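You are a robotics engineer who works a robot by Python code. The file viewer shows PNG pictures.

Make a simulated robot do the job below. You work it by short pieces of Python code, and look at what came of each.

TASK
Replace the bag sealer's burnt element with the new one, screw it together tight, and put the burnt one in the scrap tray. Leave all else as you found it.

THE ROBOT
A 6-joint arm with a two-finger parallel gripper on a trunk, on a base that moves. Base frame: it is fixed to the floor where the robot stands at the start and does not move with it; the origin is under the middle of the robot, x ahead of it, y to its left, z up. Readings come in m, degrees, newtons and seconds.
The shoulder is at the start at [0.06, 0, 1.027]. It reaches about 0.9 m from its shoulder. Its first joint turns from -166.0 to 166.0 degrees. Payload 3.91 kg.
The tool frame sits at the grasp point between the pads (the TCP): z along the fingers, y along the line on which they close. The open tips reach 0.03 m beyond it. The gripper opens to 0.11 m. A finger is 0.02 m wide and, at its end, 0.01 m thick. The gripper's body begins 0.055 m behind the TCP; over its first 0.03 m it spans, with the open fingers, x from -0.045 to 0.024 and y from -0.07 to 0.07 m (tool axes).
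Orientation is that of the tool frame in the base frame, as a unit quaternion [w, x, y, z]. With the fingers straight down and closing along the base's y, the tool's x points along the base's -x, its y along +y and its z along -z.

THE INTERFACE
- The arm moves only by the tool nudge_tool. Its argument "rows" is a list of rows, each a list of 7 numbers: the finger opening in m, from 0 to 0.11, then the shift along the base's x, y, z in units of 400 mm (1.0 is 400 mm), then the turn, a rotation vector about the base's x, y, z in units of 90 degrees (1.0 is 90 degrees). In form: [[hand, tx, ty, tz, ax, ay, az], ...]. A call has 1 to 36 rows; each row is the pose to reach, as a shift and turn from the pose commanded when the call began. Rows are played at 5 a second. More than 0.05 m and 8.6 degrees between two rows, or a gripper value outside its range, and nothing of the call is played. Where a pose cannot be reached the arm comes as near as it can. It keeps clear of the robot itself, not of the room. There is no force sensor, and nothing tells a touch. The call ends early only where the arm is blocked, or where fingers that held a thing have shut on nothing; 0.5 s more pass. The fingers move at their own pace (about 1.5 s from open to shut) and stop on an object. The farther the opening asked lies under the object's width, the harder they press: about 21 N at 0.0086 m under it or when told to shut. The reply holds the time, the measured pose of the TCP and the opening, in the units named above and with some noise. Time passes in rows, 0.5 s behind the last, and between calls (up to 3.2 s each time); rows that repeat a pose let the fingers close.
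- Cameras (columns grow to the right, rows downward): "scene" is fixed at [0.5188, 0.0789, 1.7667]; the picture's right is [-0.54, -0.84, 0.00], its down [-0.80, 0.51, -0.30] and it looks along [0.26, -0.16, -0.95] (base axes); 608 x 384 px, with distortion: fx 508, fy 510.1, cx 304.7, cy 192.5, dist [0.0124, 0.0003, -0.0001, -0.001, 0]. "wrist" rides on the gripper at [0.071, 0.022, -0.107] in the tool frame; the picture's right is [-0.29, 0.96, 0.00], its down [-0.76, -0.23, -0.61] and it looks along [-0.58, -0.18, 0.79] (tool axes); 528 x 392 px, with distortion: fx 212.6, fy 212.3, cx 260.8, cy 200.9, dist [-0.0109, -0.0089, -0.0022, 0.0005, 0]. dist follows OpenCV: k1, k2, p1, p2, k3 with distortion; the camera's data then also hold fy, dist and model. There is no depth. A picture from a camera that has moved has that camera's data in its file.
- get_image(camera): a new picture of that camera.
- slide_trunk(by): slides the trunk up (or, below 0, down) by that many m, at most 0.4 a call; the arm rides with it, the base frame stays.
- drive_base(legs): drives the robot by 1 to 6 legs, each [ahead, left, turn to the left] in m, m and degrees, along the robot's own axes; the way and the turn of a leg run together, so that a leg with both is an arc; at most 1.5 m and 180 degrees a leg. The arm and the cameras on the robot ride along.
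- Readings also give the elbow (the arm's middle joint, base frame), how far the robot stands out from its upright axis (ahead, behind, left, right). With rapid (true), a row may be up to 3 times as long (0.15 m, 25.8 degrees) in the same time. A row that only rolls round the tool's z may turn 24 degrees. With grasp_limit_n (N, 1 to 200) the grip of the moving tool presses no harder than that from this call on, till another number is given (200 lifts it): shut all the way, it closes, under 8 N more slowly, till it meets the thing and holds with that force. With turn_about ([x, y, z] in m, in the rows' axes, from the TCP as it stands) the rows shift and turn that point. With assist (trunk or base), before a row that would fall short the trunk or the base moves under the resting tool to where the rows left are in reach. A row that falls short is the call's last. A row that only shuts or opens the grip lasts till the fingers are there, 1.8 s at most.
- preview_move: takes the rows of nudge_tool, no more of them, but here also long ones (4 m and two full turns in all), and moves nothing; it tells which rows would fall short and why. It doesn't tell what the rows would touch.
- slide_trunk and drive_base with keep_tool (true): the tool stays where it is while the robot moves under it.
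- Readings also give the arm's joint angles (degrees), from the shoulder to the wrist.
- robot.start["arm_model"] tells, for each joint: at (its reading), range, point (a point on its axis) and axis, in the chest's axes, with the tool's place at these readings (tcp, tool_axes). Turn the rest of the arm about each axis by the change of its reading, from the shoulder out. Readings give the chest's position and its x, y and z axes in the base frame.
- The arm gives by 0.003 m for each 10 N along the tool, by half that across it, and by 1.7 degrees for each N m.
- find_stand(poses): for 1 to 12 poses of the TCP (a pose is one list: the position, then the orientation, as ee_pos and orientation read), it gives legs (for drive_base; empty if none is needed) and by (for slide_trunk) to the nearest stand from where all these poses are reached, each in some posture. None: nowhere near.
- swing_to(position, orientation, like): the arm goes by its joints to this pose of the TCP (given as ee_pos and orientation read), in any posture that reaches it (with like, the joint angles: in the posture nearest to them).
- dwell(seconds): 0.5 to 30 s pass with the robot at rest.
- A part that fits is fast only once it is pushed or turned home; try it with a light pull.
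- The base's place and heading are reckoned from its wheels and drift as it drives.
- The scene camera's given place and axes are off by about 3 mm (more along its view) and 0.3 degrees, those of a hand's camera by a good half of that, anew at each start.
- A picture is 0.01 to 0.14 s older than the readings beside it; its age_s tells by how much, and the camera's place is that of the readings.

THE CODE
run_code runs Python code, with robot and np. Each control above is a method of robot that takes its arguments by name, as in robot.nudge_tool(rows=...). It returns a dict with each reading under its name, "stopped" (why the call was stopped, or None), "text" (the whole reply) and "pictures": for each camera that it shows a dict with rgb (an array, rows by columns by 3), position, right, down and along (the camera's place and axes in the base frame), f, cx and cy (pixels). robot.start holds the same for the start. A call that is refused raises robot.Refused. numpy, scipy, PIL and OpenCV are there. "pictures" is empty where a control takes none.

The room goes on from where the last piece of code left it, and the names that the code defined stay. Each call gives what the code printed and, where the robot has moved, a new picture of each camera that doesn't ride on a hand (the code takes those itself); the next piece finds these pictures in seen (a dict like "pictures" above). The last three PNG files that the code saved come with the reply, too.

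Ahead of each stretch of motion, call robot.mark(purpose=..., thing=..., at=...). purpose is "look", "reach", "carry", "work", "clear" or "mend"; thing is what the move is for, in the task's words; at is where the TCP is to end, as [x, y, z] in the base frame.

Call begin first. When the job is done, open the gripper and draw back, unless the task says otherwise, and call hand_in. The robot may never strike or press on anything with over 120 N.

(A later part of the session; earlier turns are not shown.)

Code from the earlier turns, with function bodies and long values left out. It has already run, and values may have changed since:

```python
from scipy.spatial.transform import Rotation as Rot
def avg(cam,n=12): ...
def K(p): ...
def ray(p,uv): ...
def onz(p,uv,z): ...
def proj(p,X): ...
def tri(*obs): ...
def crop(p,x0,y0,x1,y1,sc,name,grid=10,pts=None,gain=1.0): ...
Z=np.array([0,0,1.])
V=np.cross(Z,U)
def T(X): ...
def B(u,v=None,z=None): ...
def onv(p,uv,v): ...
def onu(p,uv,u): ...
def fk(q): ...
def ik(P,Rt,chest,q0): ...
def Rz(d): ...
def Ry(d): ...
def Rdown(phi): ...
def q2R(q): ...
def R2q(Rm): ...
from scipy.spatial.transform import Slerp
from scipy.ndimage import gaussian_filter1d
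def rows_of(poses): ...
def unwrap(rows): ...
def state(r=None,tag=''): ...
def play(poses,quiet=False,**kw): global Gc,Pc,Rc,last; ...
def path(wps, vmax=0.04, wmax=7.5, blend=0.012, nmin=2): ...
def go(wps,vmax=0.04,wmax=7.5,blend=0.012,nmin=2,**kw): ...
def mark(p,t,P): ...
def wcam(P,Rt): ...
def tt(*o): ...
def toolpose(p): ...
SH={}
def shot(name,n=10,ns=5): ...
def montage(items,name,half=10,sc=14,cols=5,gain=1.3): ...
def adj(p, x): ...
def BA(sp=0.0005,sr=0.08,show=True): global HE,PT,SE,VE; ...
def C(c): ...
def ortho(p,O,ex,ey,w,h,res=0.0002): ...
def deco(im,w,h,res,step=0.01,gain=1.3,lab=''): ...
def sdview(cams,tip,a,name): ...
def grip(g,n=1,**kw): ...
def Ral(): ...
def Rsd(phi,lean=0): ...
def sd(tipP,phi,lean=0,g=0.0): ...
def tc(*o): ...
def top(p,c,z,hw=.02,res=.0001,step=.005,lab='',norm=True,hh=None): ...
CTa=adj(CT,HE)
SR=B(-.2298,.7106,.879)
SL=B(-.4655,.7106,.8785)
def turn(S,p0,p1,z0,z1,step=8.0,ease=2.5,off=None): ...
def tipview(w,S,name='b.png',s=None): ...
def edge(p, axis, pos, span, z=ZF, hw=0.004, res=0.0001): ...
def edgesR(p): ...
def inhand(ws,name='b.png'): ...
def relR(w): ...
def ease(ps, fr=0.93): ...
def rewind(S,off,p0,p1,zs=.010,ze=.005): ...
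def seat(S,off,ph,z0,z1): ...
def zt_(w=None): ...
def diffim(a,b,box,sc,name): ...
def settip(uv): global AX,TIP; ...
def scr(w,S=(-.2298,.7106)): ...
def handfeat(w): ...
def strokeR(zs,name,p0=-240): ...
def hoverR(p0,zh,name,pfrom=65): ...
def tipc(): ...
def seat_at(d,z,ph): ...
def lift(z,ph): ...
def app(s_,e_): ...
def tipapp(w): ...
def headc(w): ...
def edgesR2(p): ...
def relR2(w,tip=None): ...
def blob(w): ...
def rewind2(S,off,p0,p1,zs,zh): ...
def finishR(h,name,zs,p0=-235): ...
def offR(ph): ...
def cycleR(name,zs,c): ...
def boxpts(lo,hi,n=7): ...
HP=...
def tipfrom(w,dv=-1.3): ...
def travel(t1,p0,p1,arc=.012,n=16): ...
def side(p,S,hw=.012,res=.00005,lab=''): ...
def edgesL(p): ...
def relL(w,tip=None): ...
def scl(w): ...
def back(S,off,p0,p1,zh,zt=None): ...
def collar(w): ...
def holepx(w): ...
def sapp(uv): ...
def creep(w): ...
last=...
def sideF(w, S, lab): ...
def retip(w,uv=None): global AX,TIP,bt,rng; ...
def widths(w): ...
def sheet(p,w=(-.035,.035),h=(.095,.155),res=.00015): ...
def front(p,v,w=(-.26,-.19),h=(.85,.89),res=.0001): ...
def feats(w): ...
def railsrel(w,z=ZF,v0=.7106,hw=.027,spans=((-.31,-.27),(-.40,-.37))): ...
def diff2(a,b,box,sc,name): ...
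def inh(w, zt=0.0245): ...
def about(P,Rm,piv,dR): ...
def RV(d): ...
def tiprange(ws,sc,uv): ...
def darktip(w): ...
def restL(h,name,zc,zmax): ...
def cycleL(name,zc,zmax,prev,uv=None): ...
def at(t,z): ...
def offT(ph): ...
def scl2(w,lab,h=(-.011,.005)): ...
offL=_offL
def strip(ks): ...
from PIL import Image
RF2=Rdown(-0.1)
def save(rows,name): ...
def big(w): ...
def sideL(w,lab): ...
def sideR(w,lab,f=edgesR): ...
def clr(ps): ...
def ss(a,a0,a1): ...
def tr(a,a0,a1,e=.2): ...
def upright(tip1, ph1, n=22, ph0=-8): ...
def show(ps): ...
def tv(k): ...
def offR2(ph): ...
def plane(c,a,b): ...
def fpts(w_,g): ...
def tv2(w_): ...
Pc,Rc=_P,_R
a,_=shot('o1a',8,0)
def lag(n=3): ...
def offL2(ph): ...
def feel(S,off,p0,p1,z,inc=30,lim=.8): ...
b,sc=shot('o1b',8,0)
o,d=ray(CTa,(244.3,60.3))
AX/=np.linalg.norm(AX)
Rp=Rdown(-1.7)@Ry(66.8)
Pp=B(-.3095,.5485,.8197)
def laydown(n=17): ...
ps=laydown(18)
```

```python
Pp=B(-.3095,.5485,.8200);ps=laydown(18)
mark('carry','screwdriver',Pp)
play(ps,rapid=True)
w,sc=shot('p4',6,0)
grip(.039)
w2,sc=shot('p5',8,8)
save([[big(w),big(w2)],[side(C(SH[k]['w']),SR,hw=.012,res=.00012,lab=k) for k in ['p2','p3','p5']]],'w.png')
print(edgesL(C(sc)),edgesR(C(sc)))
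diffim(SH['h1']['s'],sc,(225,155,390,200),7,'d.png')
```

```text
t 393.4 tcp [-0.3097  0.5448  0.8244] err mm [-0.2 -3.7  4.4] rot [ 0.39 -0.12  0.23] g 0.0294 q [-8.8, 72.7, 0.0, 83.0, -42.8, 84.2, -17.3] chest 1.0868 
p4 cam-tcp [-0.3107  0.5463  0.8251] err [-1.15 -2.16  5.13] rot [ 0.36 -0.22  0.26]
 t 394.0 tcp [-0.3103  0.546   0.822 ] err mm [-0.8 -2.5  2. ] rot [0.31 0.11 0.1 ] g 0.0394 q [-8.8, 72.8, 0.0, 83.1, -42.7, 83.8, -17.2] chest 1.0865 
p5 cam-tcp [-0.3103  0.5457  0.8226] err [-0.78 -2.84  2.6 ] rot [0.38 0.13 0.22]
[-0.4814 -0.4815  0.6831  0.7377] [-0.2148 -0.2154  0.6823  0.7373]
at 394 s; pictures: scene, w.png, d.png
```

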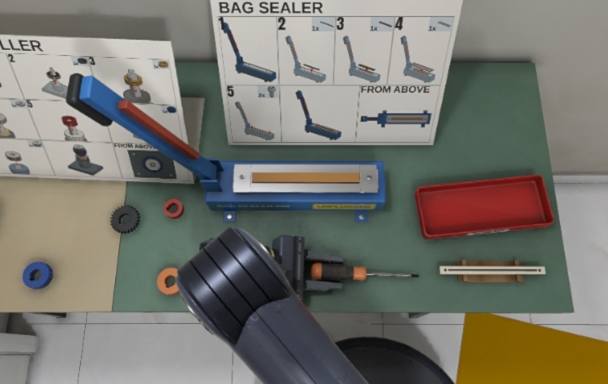

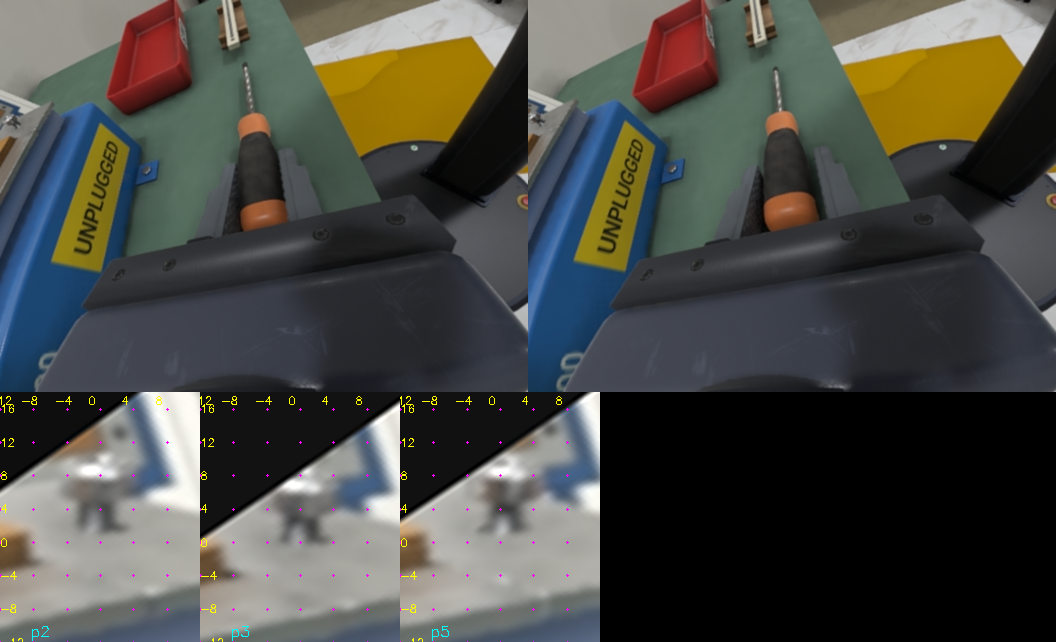

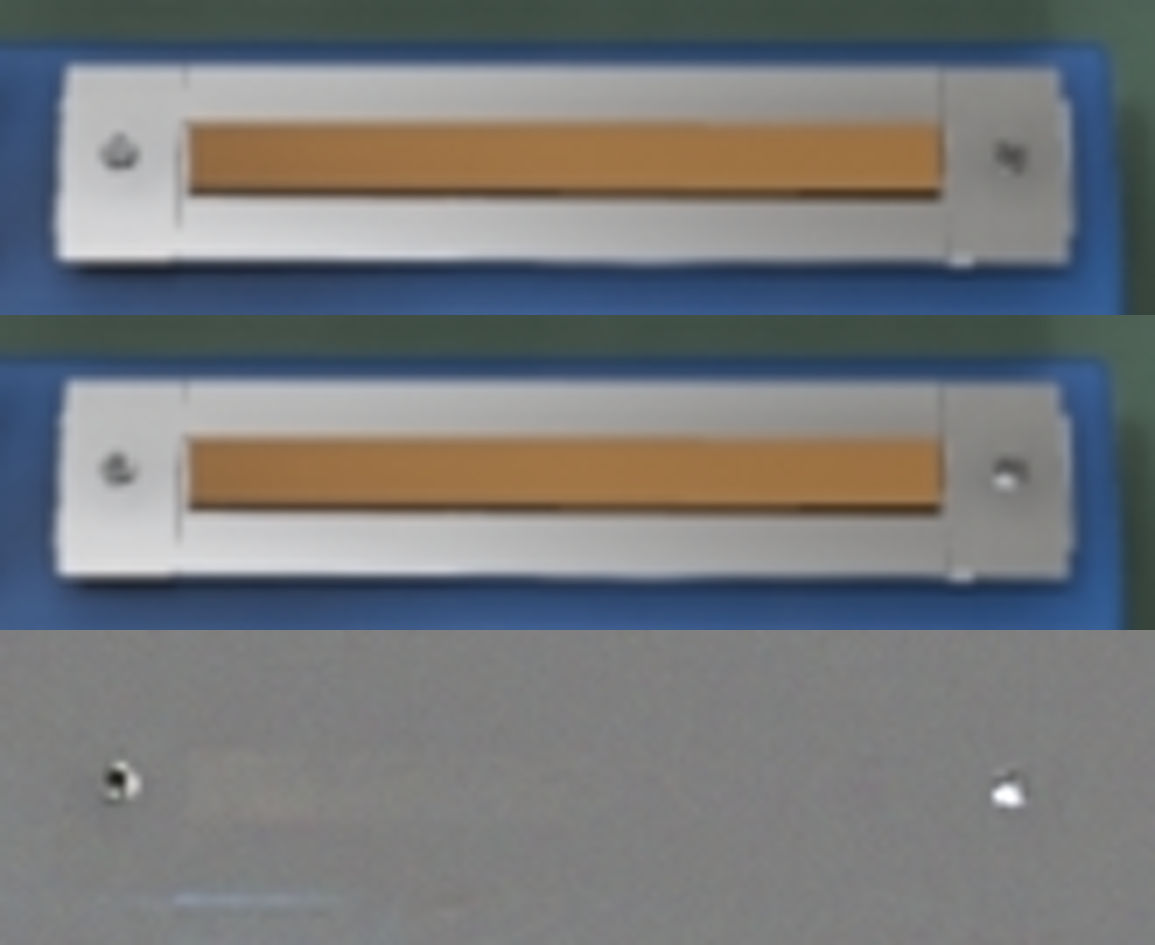

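```python
Pa=B(-0.3481,0.7100,0.912)
wps=[(Pc+B(-.006,0,.022),Rc,.045),(B(-.335,.565,.895),Rdown(-1.5)@Ry(55),.066),(B(-.342,.64,.932),Rdown(-1)@Ry(22),.066),(B(-.3481,.7100,.932),RF2,.066),(Pa,RF2,.066)]
ps=ease(path(wps,vmax=[.014,.035,.035,.03,.012],wmax=8));print(len(ps),clr(ps))
mark('reach','clamp frame',B(-0.3481,0.7100,0.8998))
play(ps)
w,sc=shot('K0',8,6);railsrel(w)
Image.fromarray(big(w)).resize((1056,784),Image.LANCZOS).save('w.png')
```

```text
15 0.0528
 t 397.3 tcp [-0.3482  0.7077  0.9135] err mm [-0.1 -2.3  1.5] rot [ 0.2  -0.11  0.11] g 0.0666 q [16.0, 50.4, 0.0, 75.8, -0.3, 53.6, -73.2] chest 1.0866 
K0 cam-tcp [-0.3481  0.7072  0.9133] err [ 0.04 -2.84  1.28] rot [ 0.14 -0.22  0.08]
rails [[-0.29, 0.71, 0.0545], [-0.385, 0.7103, 0.0541]] dv mm 3.04 yaw -0.16
at 397 s; pictures: scene, w.png
```

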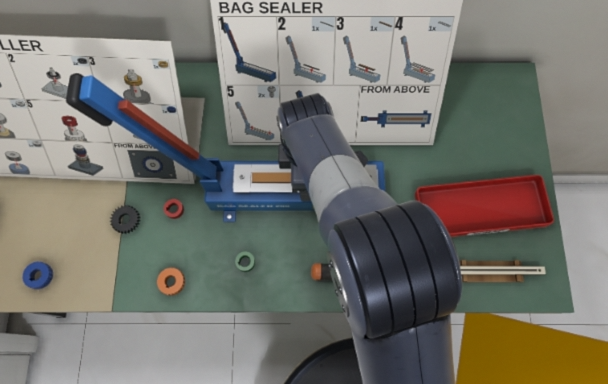

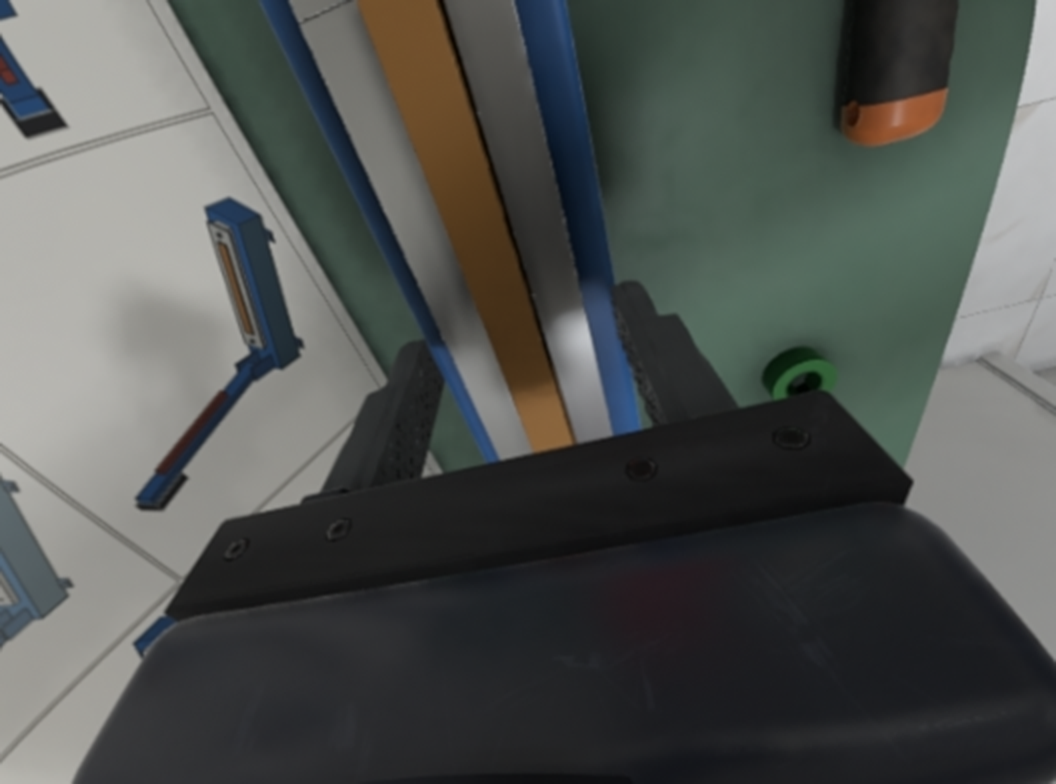

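```python
Pc=Pc+B(0,-.0028,.0006)
PF3=B(-0.3481,0.7099,0.8998)
go([(PF3,RF2,0.066)],vmax=0.008)
w,sc=shot('K1',6,0);dv,yw=railsrel(w)
assert abs(dv-.0003)<.0012
grip(0)
wK2,scK2=shot('K2',12,16);railsrel(wK2);print(inh(wK2))
P1=PF3+Z*.012
mark('carry','clamp frame',P1)
go([(P1,RF2,0)],vmax=0.003)
w,sc=shot('K3',12,16);print(inh(w))
diffim(scK2,sc,(225,150,390,200),7,'d.png')
```

```text
t 398.4 tcp [-0.3476  0.7105  0.9001] err mm [0.5 0.6 0.3] rot [ 0.15 -0.21 -0.14] g 0.0666 q [16.1, 52.1, 0.0, 75.3, -0.3, 52.4, -73.2] chest 1.0866 
K1 cam-tcp [-0.3477  0.7102  0.9011] err [0.44 0.31 1.34] rot [ 0.17 -0.18 -0.02]
rails [[-0.29, 0.7106, 0.0547], [-0.385, 0.711, 0.0544]] dv mm 0.66 yaw -0.14
 t 399.5 tcp [-0.348   0.7106  0.9004] err mm [0.1 0.7 0.6] rot [0.06 0.1  0.01] g 0.0537 q [16.2, 52.1, 0.0, 75.3, 0.2, 52.4, -73.7] chest 1.0866 
K2 cam-tcp [-0.3492  0.7109  0.901 ] err [-1.11  1.02  1.2 ] rot [0.19 0.26 0.03]
rails [[-0.29, 0.7113, 0.0547], [-0.385, 0.7116, 0.0544]] dv mm 0.58 yaw -0.12
[[-27.49, 26.94, 54.42], [-27.5, 26.98, 54.48], [-27.4, 26.6, 54.0]]
 t 400.9 tcp [-0.3485  0.71    0.9135] err mm [-0.4  0.1  1.7] rot [0.06 0.1  0.01] g 0.0537 q [16.2, 50.8, 0.0, 75.1, 0.2, 53.9, -73.6] chest 1.0866 
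K3 cam-tcp [-0.3477  0.71    0.9119] err [0.38 0.06 0.11] rot [ 0.02  0.17 -0.02]
[[-27.45, 26.93, 54.38], [-27.46, 26.99, 54.45], [-27.46, 26.59, 54.05]]
at 401 s; pictures: scene, d.png
```

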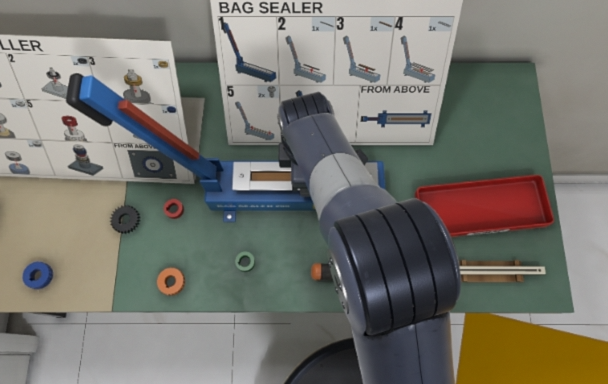

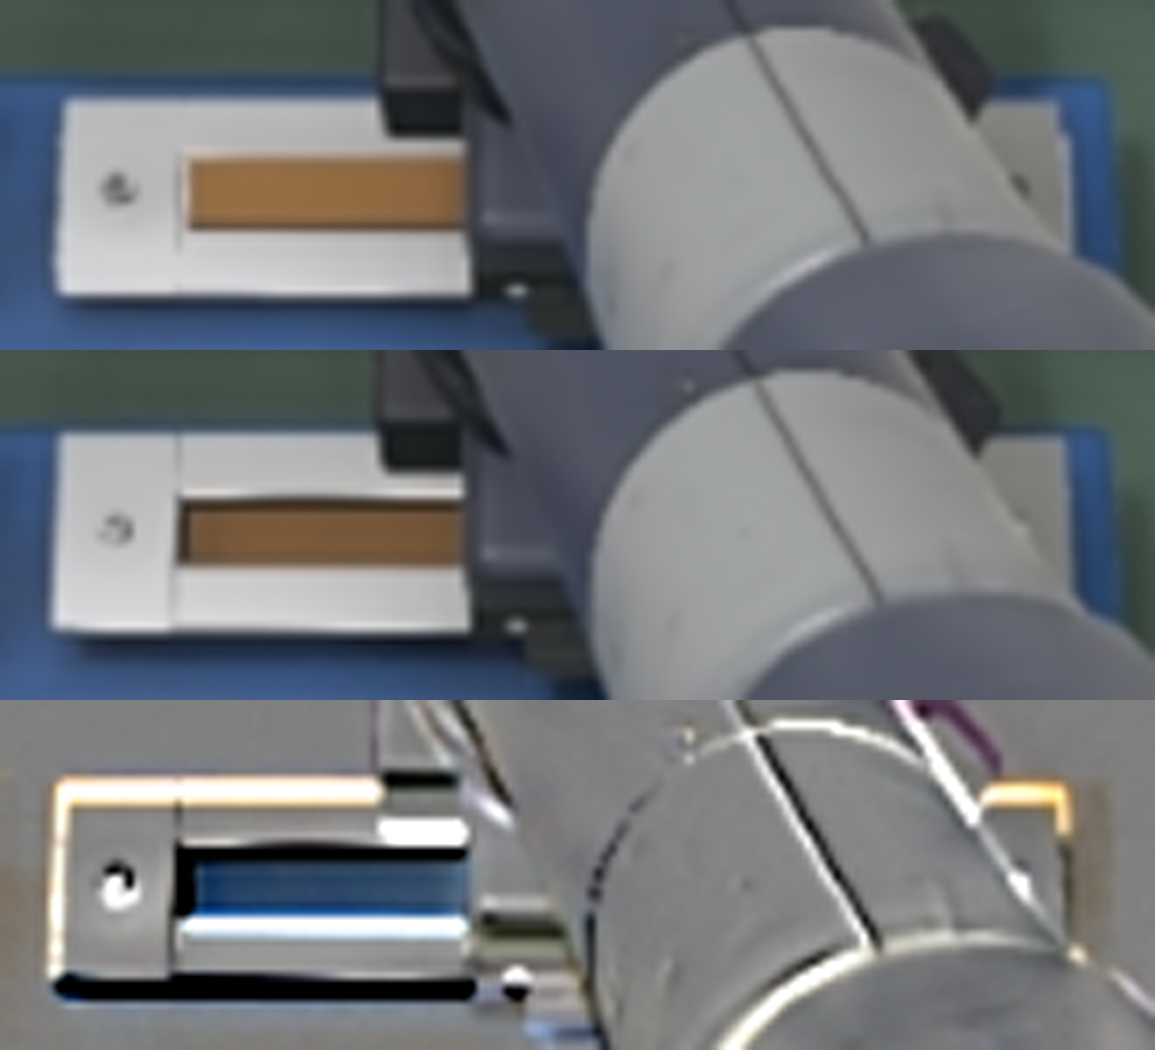

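```python
scK3,wK3=sc,w
ims=[top(C(sc),(0.0,0.66),0.835,hw=.16,res=.0004,step=.02,hh=.13,norm=False)]
for k in ['n1h','f2','h1']:
    ims.append(top(C(SH[k]['w']),(0.0,0.67),0.835,hw=.16,res=.0008,step=.02,hh=.08,norm=False,lab=k))
save([[ims[0]],ims[1:3],ims[3:]],'a.png')
print({k:T(v) for k,v in PT.items()})
crop(SH['h1']['w'],115,15,255,135,7,'b.png')
crop(sc,405,165,565,295,7,'c.png')
```

```text
{'tip': array([-0.1304,  0.5429,  0.8047]), 'hole': array([-0.3203,  0.5505,  0.8298]), 'elL': array([-0.0863,  0.5506,  0.8167]), 'elR': array([0.0892, 0.5501, 0.8181]), 'boltR': array([-0.2379,  0.6562,  0.8034]), 'boltL': array([-0.4979,  0.6561,  0.8019]), 'f1': array([-0.2261,  0.6465,  0.8004]), 'f2': array([-0.2491,  0.6467,  0.7994]), 'frFR': array([-0.2152,  0.6836,  0.8758]), 'frBR': array([-0.2146,  0.7375,  0.8759]), 'frFL': array([-0.4816,  0.6838,  0.8747]), 'lab1': array([-0.2145,  0.6688,  0.8476]), 'lab2': array([-0.2145,  0.6684,  0.8156]), 'lab3': array([-0.3339,  0.6689,  0.8146]), 'lab4': array([-0.335 ,  0.6674,  0.8484])}
at 401 s; pictures: a.png, b.png, c.png
```

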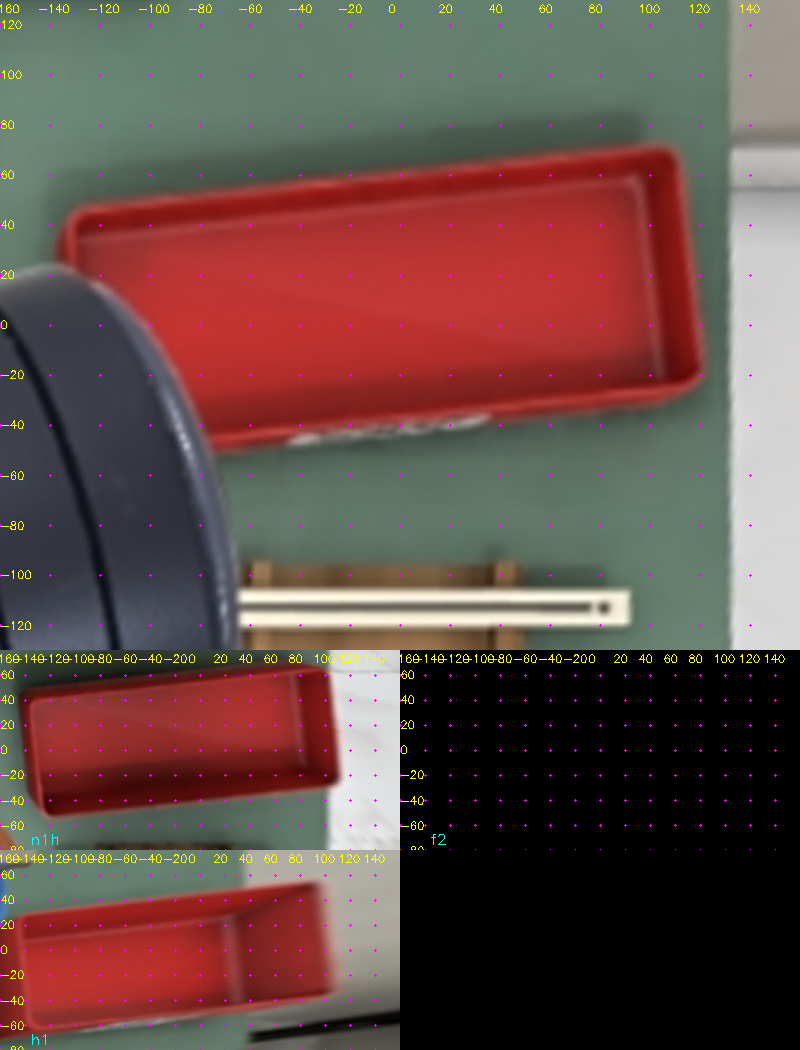

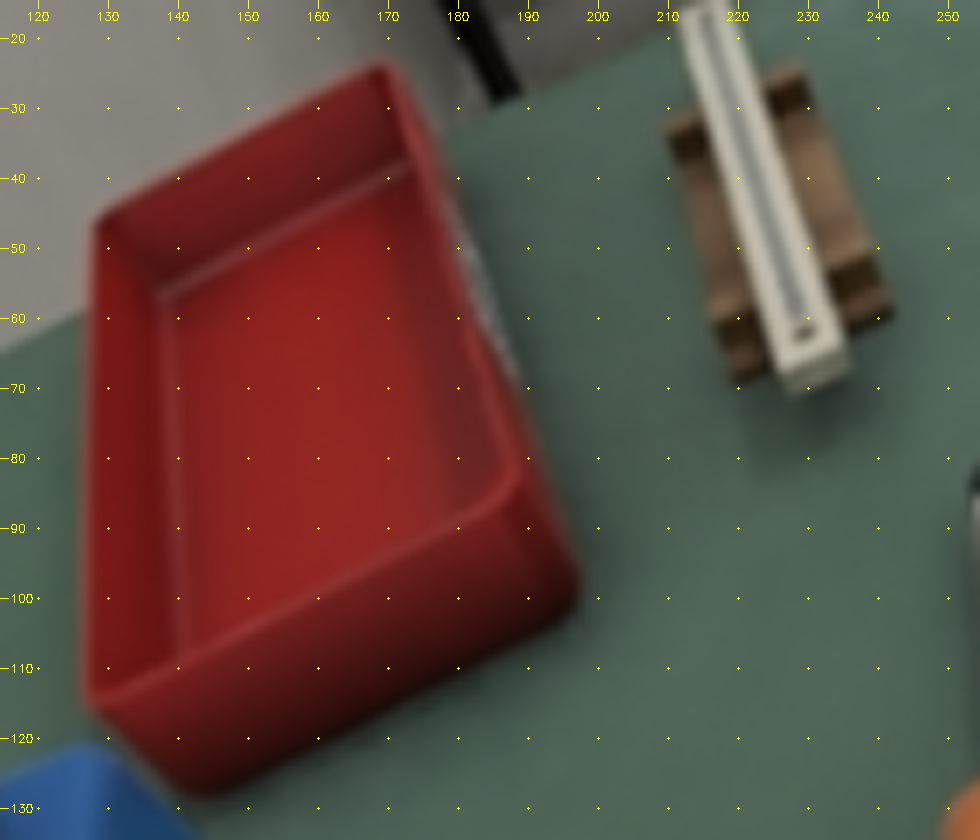

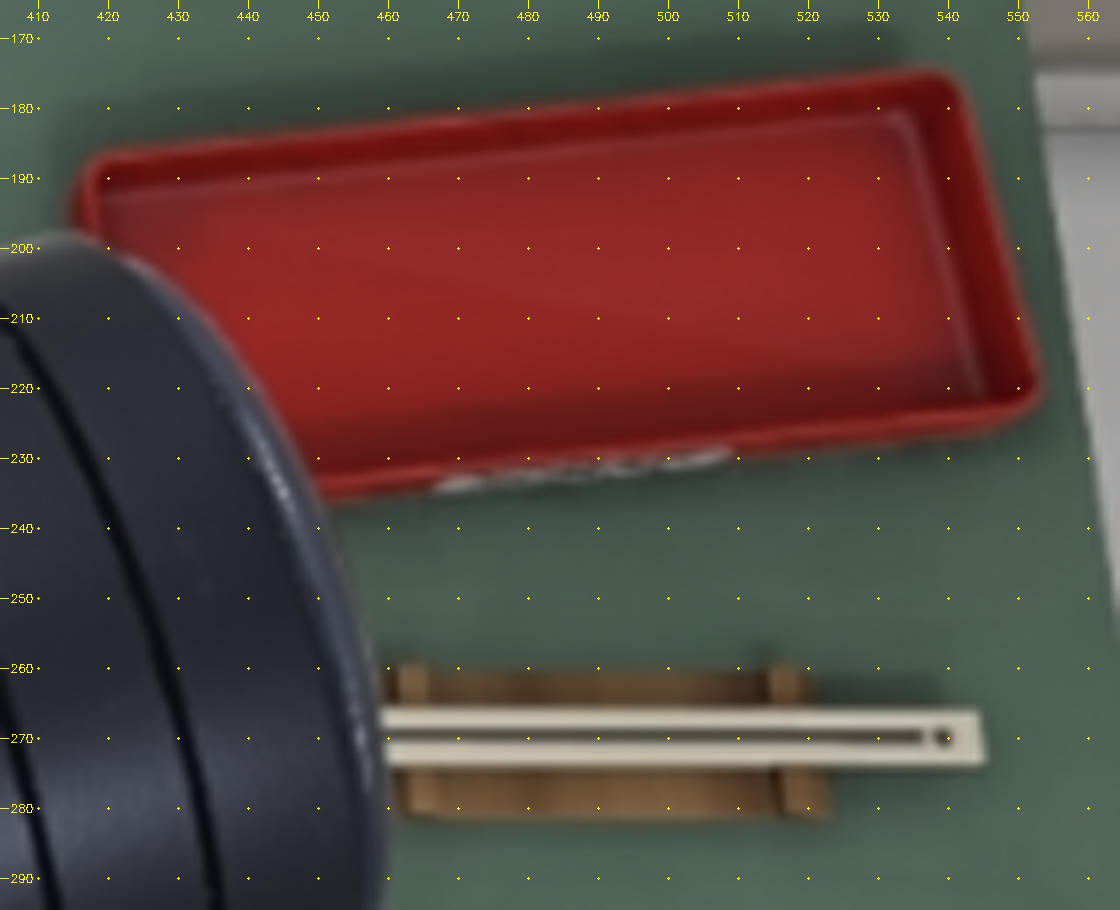

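```python
ch=C(SH['h1']['w']);cs_=C(SH['h1']['s'])
for a_,b_ in [((128.3,113.7),(418.8,187.7)),((129.8,45.5),(540.3,175.8)),((170,24.3),(551.8,221.7))]:
    X,e=tri((ch,a_),(cs_,b_));print(T(X),e)
ims=[top(c_,(0.0,0.67),0.8255,hw=.15,res=.0005,step=.02,hh=.08,norm=False) for c_ in [cs_,ch,C(SH['n1h']['w']),C(SH['p5']['w'])]]
save([ims[:2],ims[2:]],'a.png')
```

```text
[-0.1262  0.706   0.8274] [0.0012, 0.0012]
[0.1118 0.7298 0.8294] [0.0014, 0.0014]
[0.1206 0.6383 0.8293] [0.0008, 0.0008]
at 401 s; pictures: a.png
```

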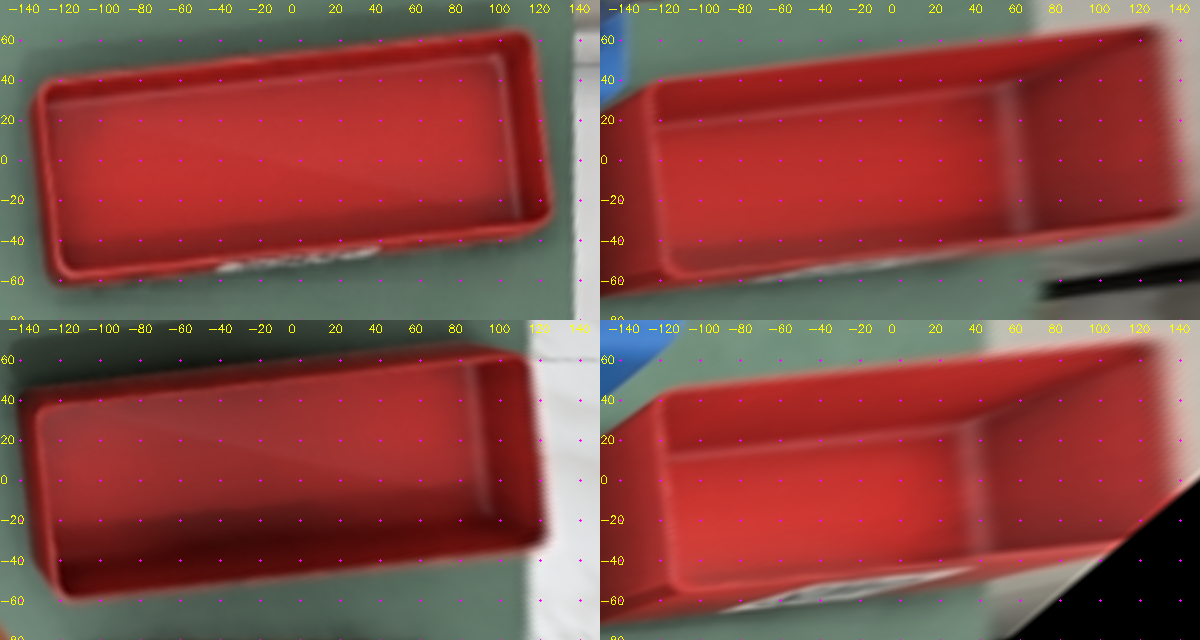

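```python
PT_=B(.0956,.707,.8615);phT=-84.3
def carry(P1,ph0,ph1,zt,n,g,rot=(.3,.9),xy=(.1,.88),up=.3,dn=.65,bow=0):
    P0=Pc.copy();out=[]
    for i in range(1,n+1):
        a=i/n;f=tr(a,*xy,.35)
        P=P0+(P1-P0)*np.array([1,1,0])*f+Z*((zt-P0[2])*ss(a,0,up)+(P1[2]-zt)*ss(a,dn,1))+V*bow*np.sin(np.pi*f)
        out.append((P,Rdown(ph0+(ph1-ph0)*tr(a,*rot,.25)),g))
    return out
ps=carry(PT_,-.1,phT,.94,24,0.,rot=(.28,.92),bow=-.03)
for P,Rm,g in ps:
    cn=np.array([T(P+Rm@np.array([x,y,.034])) for x in(-.134,.134) for y in(-.027,.027)]);i=cn[:,1].argmax();print(T(P),'back corner',cn[i].round(3))
print(robot.preview_move(rows=unwrap(rows_of(ps)))['text'][:300])
```

```text
[-0.3481  0.7099  0.9133] back corner [-0.482  0.737  0.879]
[-0.3481  0.7099  0.9171] back corner [-0.482  0.737  0.883]
[-0.3471  0.7097  0.9224] back corner [-0.481  0.737  0.888]
[-0.341   0.7083  0.9282] back corner [-0.475  0.736  0.894]
[-0.3293  0.7058  0.9337] back corner [-0.463  0.733  0.9  ]
[-0.312   0.7021  0.9379] back corner [-0.446  0.729  0.904]
[-0.2892  0.6974  0.9399] back corner [-0.423  0.725  0.906]
[-0.2608  0.692   0.94  ] back corner [-0.394  0.723  0.906]
[-0.2269  0.6864  0.94  ] back corner [-0.358  0.725  0.906]
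[-0.1904  0.6819  0.94  ] back corner [-0.317  0.733  0.906]
[-0.154   0.6792  0.94  ] back corner [-0.274  0.745  0.906]
[-0.1175  0.6785  0.94  ] back corner [-0.228  0.759  0.906]
[-0.081   0.6797  0.94  ] back corner [-0.18   0.774  0.906]
[-0.0446  0.6828  0.94  ] back corner [-0.131  0.789  0.906]
[-0.0086  0.6875  0.94  ] back corner [-0.081  0.803  0.906]
[0.0227 0.6927 0.9395] back corner [-0.034  0.817  0.905]
[0.0484 0.6975 0.9342] back corner [0.007 0.828 0.9  ]
[0.0685 0.7015 0.9244] back corner [0.045 0.836 0.89 ]
[0.0831 0.7044 0.9118] back corner [0.075 0.841 0.878]
[0.0921 0.7063 0.8979] back corner [0.096 0.843 0.864]
[0.0956 0.707  0.8844] back corner [0.106 0.843 0.85 ]
[0.0956 0.707  0.8727] back corner [0.109 0.843 0.839]
[0.0956 0.707  0.8646] back corner [0.109 0.843 0.831]
[0.0956 0.707  0.8615] back corner [0.109 0.843 0.828]
every row is in reach
at 401 s; pictures: scene
```

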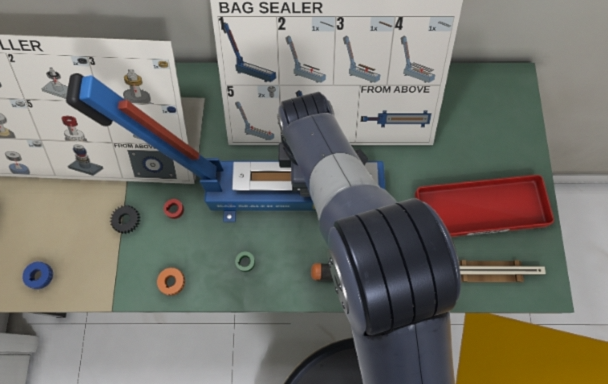

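```python
mark('carry','clamp frame',B(.0956,.707,.855))
play(ps)
w,sc=shot('K4',10,20);print(inh(w));wK4,scK4=w,sc
Image.fromarray(big(w)).resize((1056,784),Image.LANCZOS).save('w.png')
save([[top(C(sc),(-.3478,.7106),0.8795,hw=.15,res=.00025,step=.01,hh=.05,norm=False)],[top(C(w),(.0956,.69),0.8285,hw=.06,res=.0003,step=.01,hh=.07,norm=False),top(cs_,(.0956,.69),0.8285,hw=.06,res=.0003,step=.01,hh=.07,norm=False)]],'a.png')
```

```text
t 406.7 tcp [0.0948 0.7083 0.8618] err mm [-0.8  1.3  0.3] rot [-0.03 -0.25 -0.04] g 0.0537 q [63.4, 63.1, 0.0, 60.2, -0.4, 56.4, -36.2] chest 1.086 
K4 cam-tcp [0.0956 0.7074 0.8619] err [-0.    0.38  0.43] rot [-0.08 -0.5  -0.05]
[[-30.32, 26.99, 57.31], [-27.43, 26.7, 54.13], [-27.46, 26.8, 54.26]]
at 407 s; pictures: scene, w.png, a.png
```

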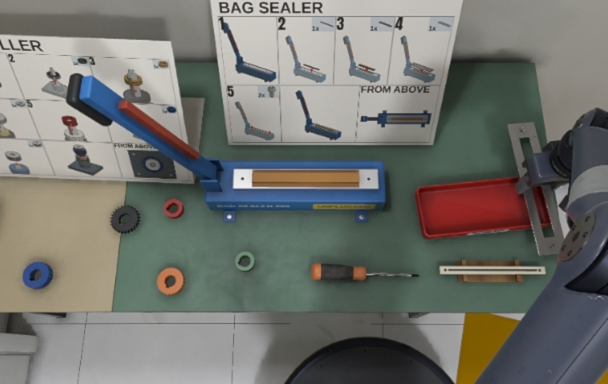

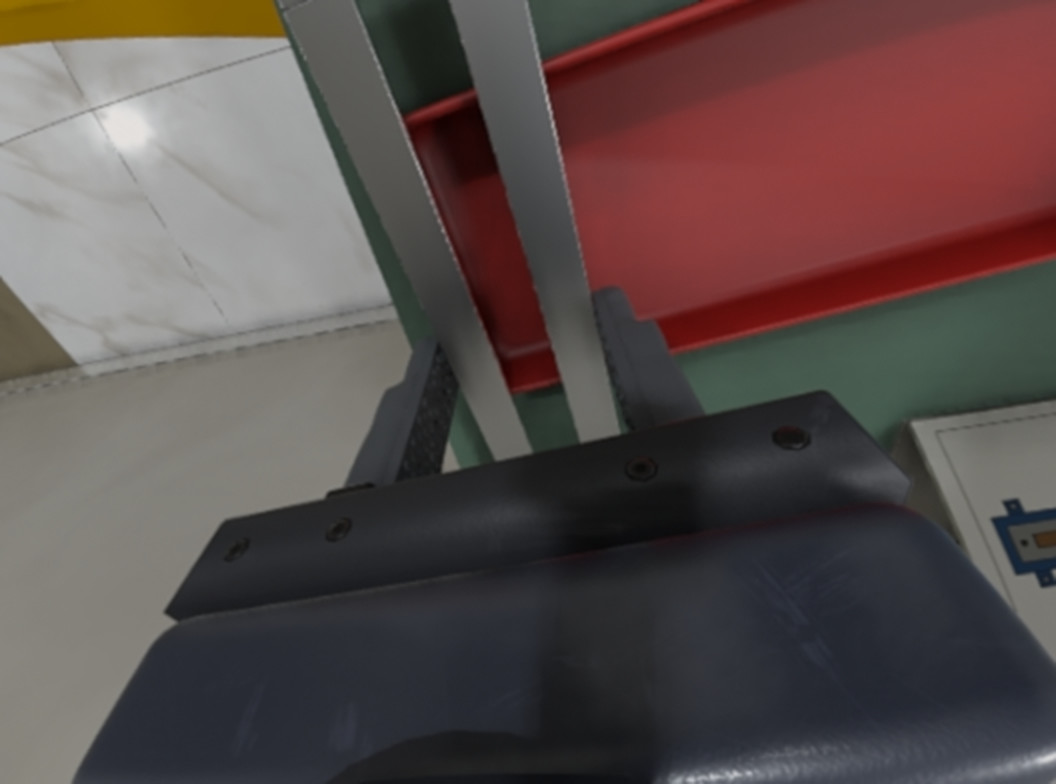

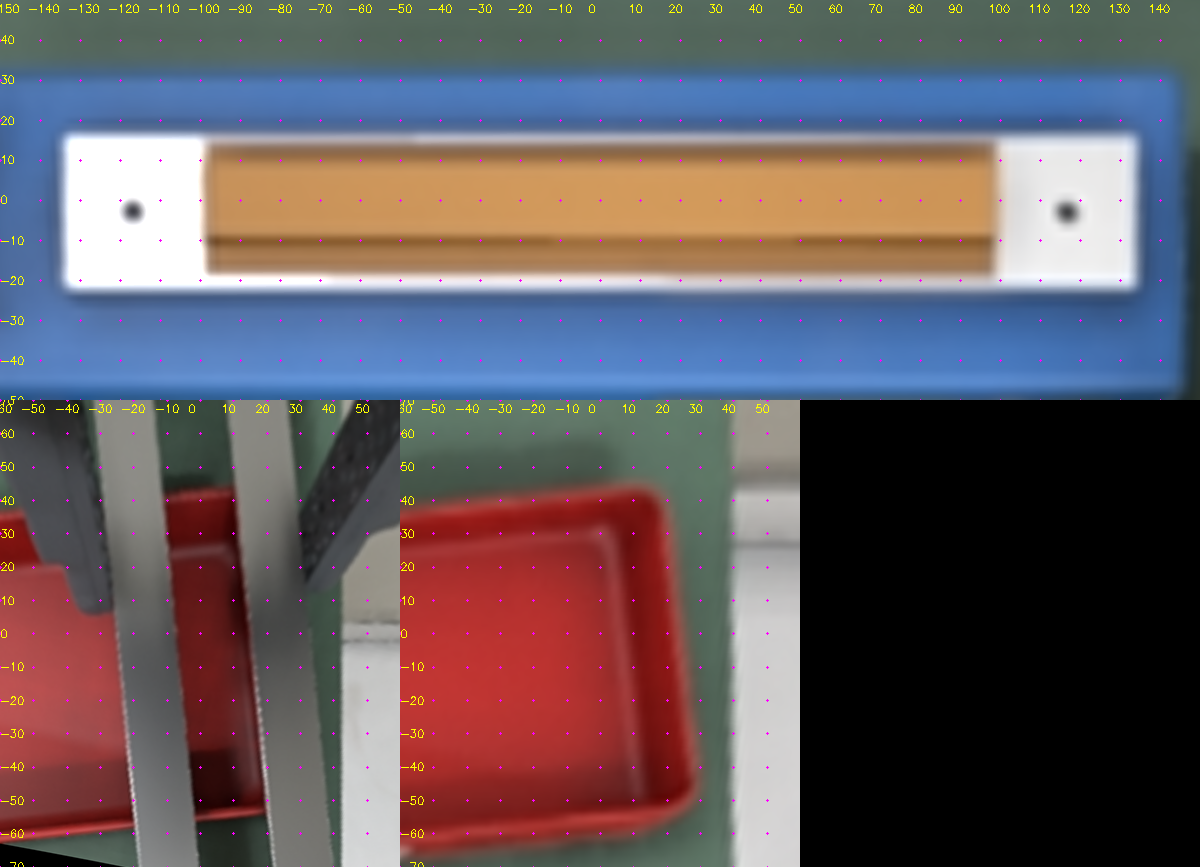

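```python
PT2=B(.0956,.707,.8545);RT2=Rc.copy()
go([(PT2,None,0)],vmax=.003)
wK5,scK5=shot('K5',10,12);print(inh(wK5))
diffim(scK4,scK5,(480,110,580,270),3,'d.png')
save([[big(wK4),big(wK5)]],'w.png')
def rimw(w_,z):
    c_=C(w_);ey=B(-np.sin(np.radians(5.7)),np.cos(np.radians(5.7)),0);ex=np.cross(ey,Z);out=[]
    for pos in(-.074,.025):
        im=ortho(c_,B(.0956,.707,z),ey,ex,(pos-.006,pos+.006),(-.09,-.06),.0001).mean(0);r_=im[:,0]-im[:,1];g=np.abs(np.gradient(gaussian_filter1d(r_,3)));out.append(pos-.006+.0001*g.argmax())
    return np.round(out,4),round(out[1]-out[0],4)
print(rimw(wK4,.828),rimw(wK5,.828),rimw(SH['h1']['s'],.828))
```

```text
t 408.0 tcp [0.0954 0.7078 0.8561] err mm [-0.2  0.8  1.6] rot [-0.14 -0.29  0.07] g 0.0537 q [63.4, 63.8, 0.0, 60.3, -0.4, 55.7, -36.4] chest 1.086 
K5 cam-tcp [0.0958 0.7071 0.8567] err [0.24 0.06 2.19] rot [-0.08 -0.35 -0.01]
[[-27.39, 26.99, 54.37], [-27.43, 26.72, 54.15], [-27.49, 26.83, 54.32]]
(array([-0.0732,  0.0258]), np.float64(0.099)) (array([-0.0733,  0.0264]), np.float64(0.0997)) (array([-0.0756,  0.0264]), np.float64(0.102))
at 408 s; pictures: scene, d.png, w.png
```

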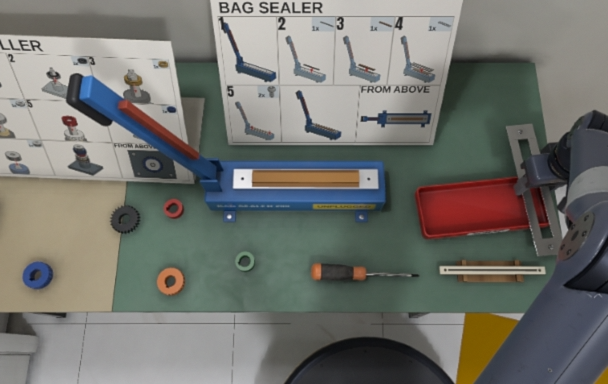

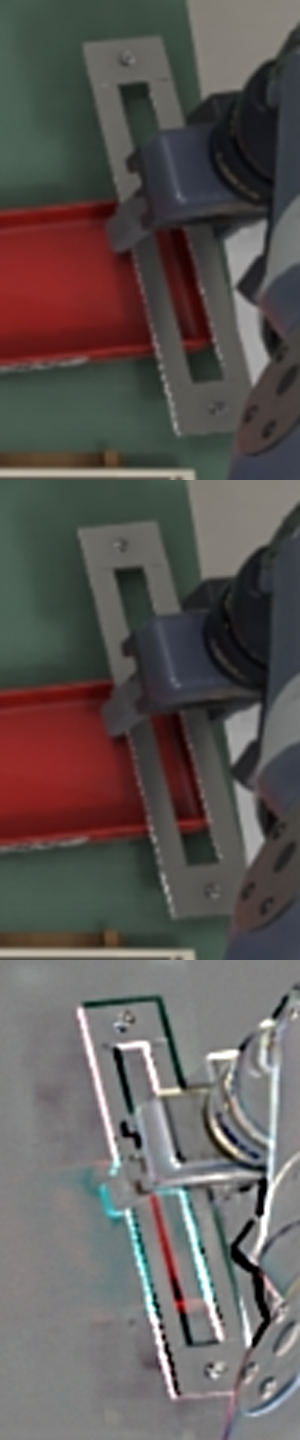

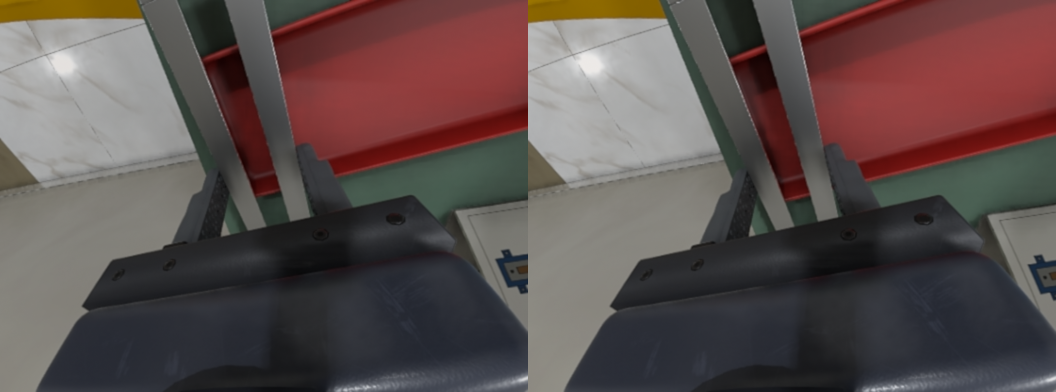

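```python
mark('clear','clamp frame',PT2+Z*.03)
grip(.064)
wK6,scK6=shot('K6',10,12);print(inh(wK6))
diffim(wK5,wK6,(120,0,380,240),2,'d.png')
# cover pose from the scene and stored wrist pictures
c_=C(scK6)
print('ridge',[round(edge(c_,1,v,s,z=.8795,hw=.003),4) for v in(.7016,.7205) for s in((-.44,-.40),(-.37,-.33),(-.29,-.255))])
print('flange',[round(edge(c_,1,v,s,z=.873,hw=.002),4) for v in(.6946,.7266) for s in((-.44,-.40),(-.37,-.33),(-.29,-.255))])
print('ends',[round(edge(c_,0,u,(.696,.700),z=.873),4) for u in(-.447,-.248)],[round(edge(c_,0,u,(.705,.716),z=.8795),4) for u in(-.447,-.248)])
print('bed',[round(edge(c_,0,u,(.696,.725),z=.872),4) for u in(-.482,-.213)],[round(edge(c_,1,v,s,z=.872),4) for v in(.691,.73) for s in((-.478,-.452),(-.243,-.218))])
save([[top(C(SH['h1']['w']),(-.3,.7106),0.8795,hw=.06,res=.00015,step=.01,hh=.025,norm=False)],[top(C(SH['f2']['w']),(-.3,.7106),0.8795,hw=.06,res=.00015,step=.01,hh=.025,norm=False)],[top(C(SH['K0']['w']),(-.3,.7106),0.8795,hw=.06,res=.00015,step=.01,hh=.025,norm=False)]],'a.png')
crop(SH['x1']['w'],10,60,160,270,6,'b.png',grid=1000)
```

```text
t 408.6 tcp [0.0951 0.7075 0.8565] err mm [-0.5  0.5  2. ] rot [-0.14 -0.29 -0.04] g 0.0636 q [63.4, 63.8, 0.0, 60.3, -0.4, 55.7, -36.3] chest 1.086 
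K6 cam-tcp [0.0955 0.7069 0.8571] err [-0.11 -0.13  2.56] rot [-0.1  -0.35 -0.05]
[[-27.36, 26.61, 53.97], [-27.45, 26.34, 53.8], [-27.68, 26.33, 54.0]]
ridge [np.float64(0.7017), np.float64(0.7017), np.float64(0.7018), np.float64(0.7204), np.float64(0.7204), np.float64(0.7203)]
flange [np.float64(0.6943), np.float64(0.6943), np.float64(0.6942), np.float64(0.7271), np.float64(0.7272), np.float64(0.7272)]
ends [np.float64(-0.4475), np.float64(-0.2484)] [np.float64(-0.4473), np.float64(-0.2482)]
bed [np.float64(-0.4828), np.float64(-0.2127)] [np.float64(0.691), np.float64(0.6911), np.float64(0.7295), np.float64(0.7296)]
at 409 s; pictures: scene, d.png, a.png, b.png
```

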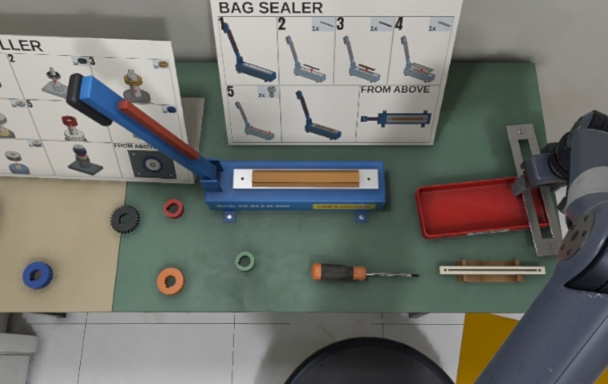

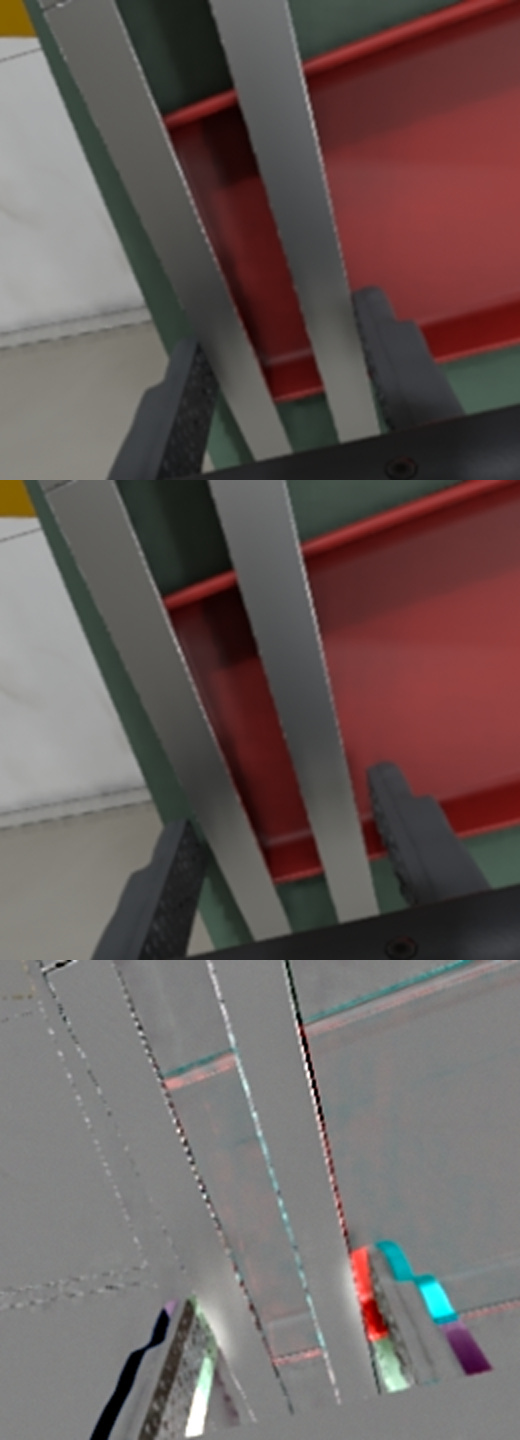

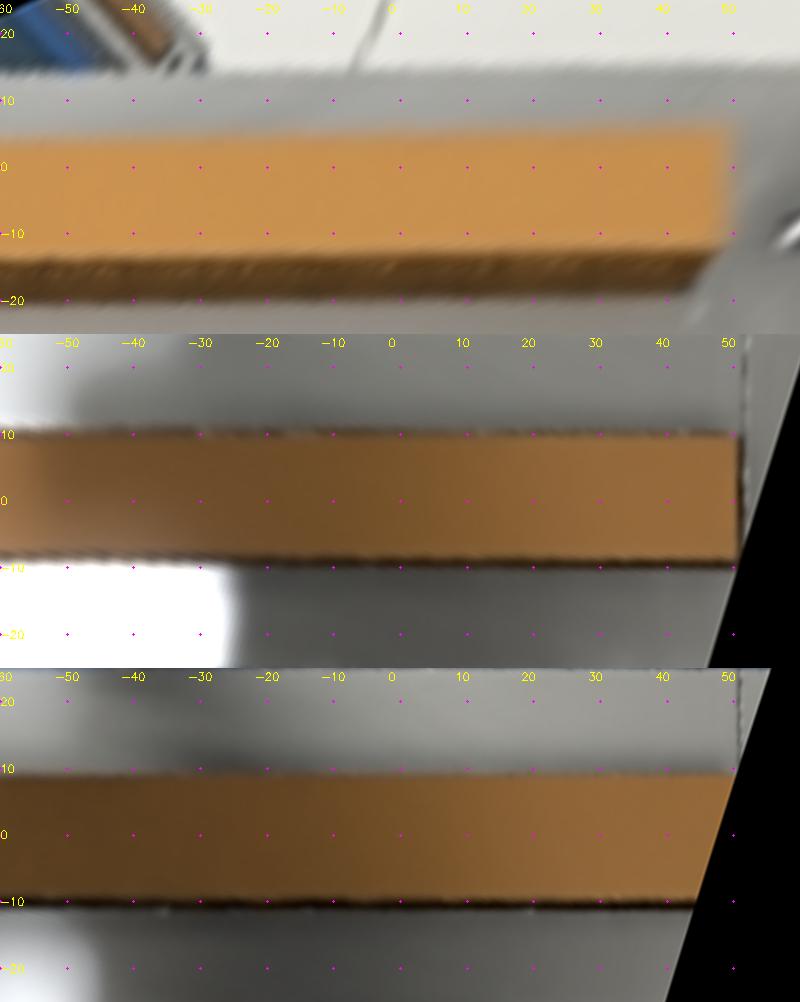

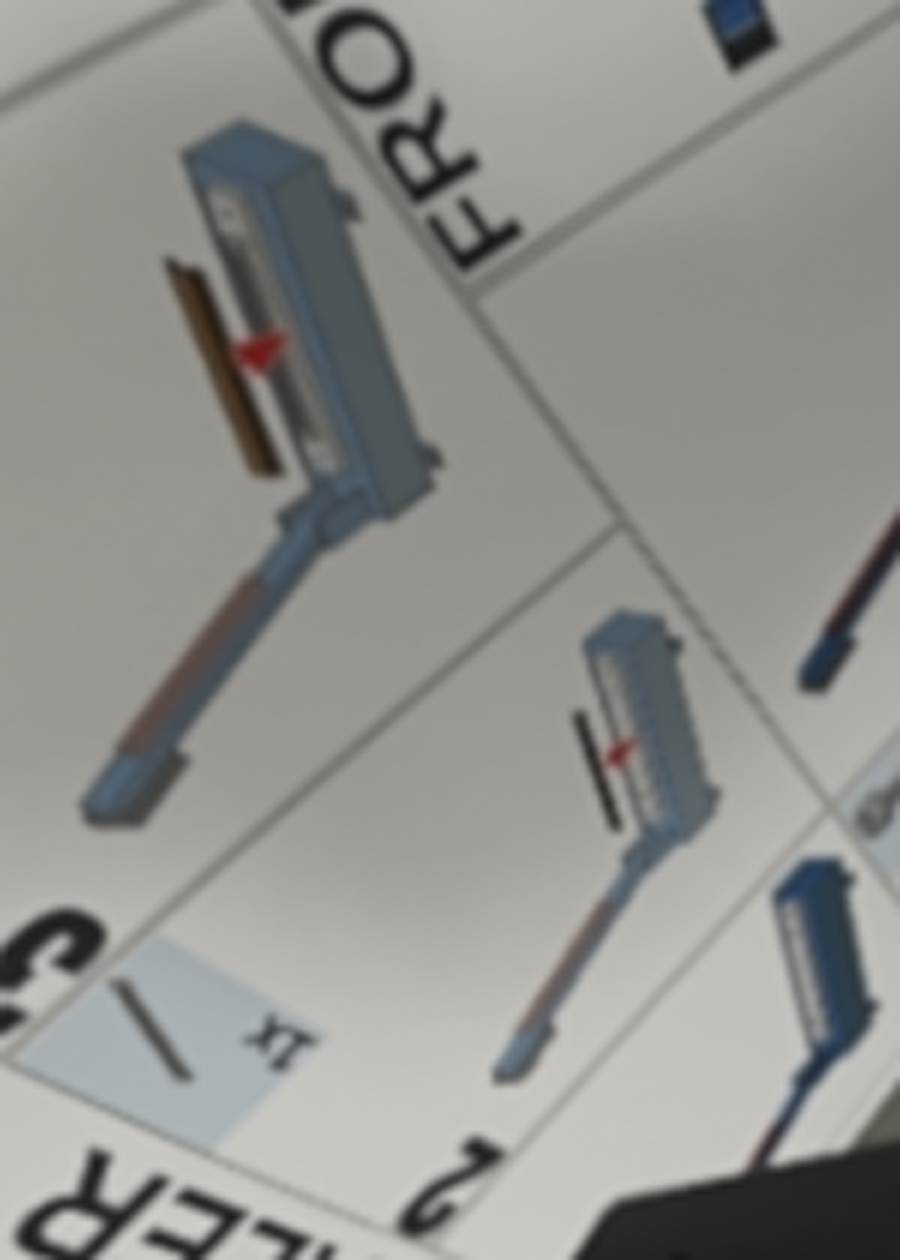

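```python
PCv=B(-.3479,.7105,.9035)
ps=carry(PCv+Z*.014,phT,-.1,.945,20,.028,rot=(.15,.85),xy=(.1,.88),up=.45,dn=.72)
ps=[(P,Rm,.064 if i<2 else g) for i,(P,Rm,g) in enumerate(ps)]
mark('reach','cover',PCv)
play(ps)
w,sc=shot('C0',10,6)
railsrel(w,z=.880,v0=.7108,hw=.0093)
railsrel(w,z=.873,v0=.7108,hw=.0163)
Image.fromarray(big(w)).resize((1056,784),Image.LANCZOS).save('w.png')
save([[top(C(w),(-.33,.7106),0.880,hw=.08,res=.00015,step=.01,hh=.025,norm=False)]],'a.png')
```

```text
t 413.2 tcp [-0.3478  0.711   0.9183] err mm [0.1 0.5 0.8] rot [-0.19  0.37 -0.3 ] g 0.0277 q [16.3, 50.4, 0.0, 74.9, 0.4, 54.7, -73.6] chest 1.0865 
C0 cam-tcp [-0.3493  0.7099  0.9173] err [-1.44 -0.57 -0.22] rot [-0.01  0.31 -0.2 ]
rails [[-0.29, 0.7101, 0.0187], [-0.385, 0.7131, 0.0232]] dv mm 2.04 yaw -1.55
rails [[-0.29, 0.7099, 0.0379], [-0.385, 0.714, 0.0299]] dv mm 2.55 yaw -2.21
at 413 s; pictures: scene, w.png, a.png
```

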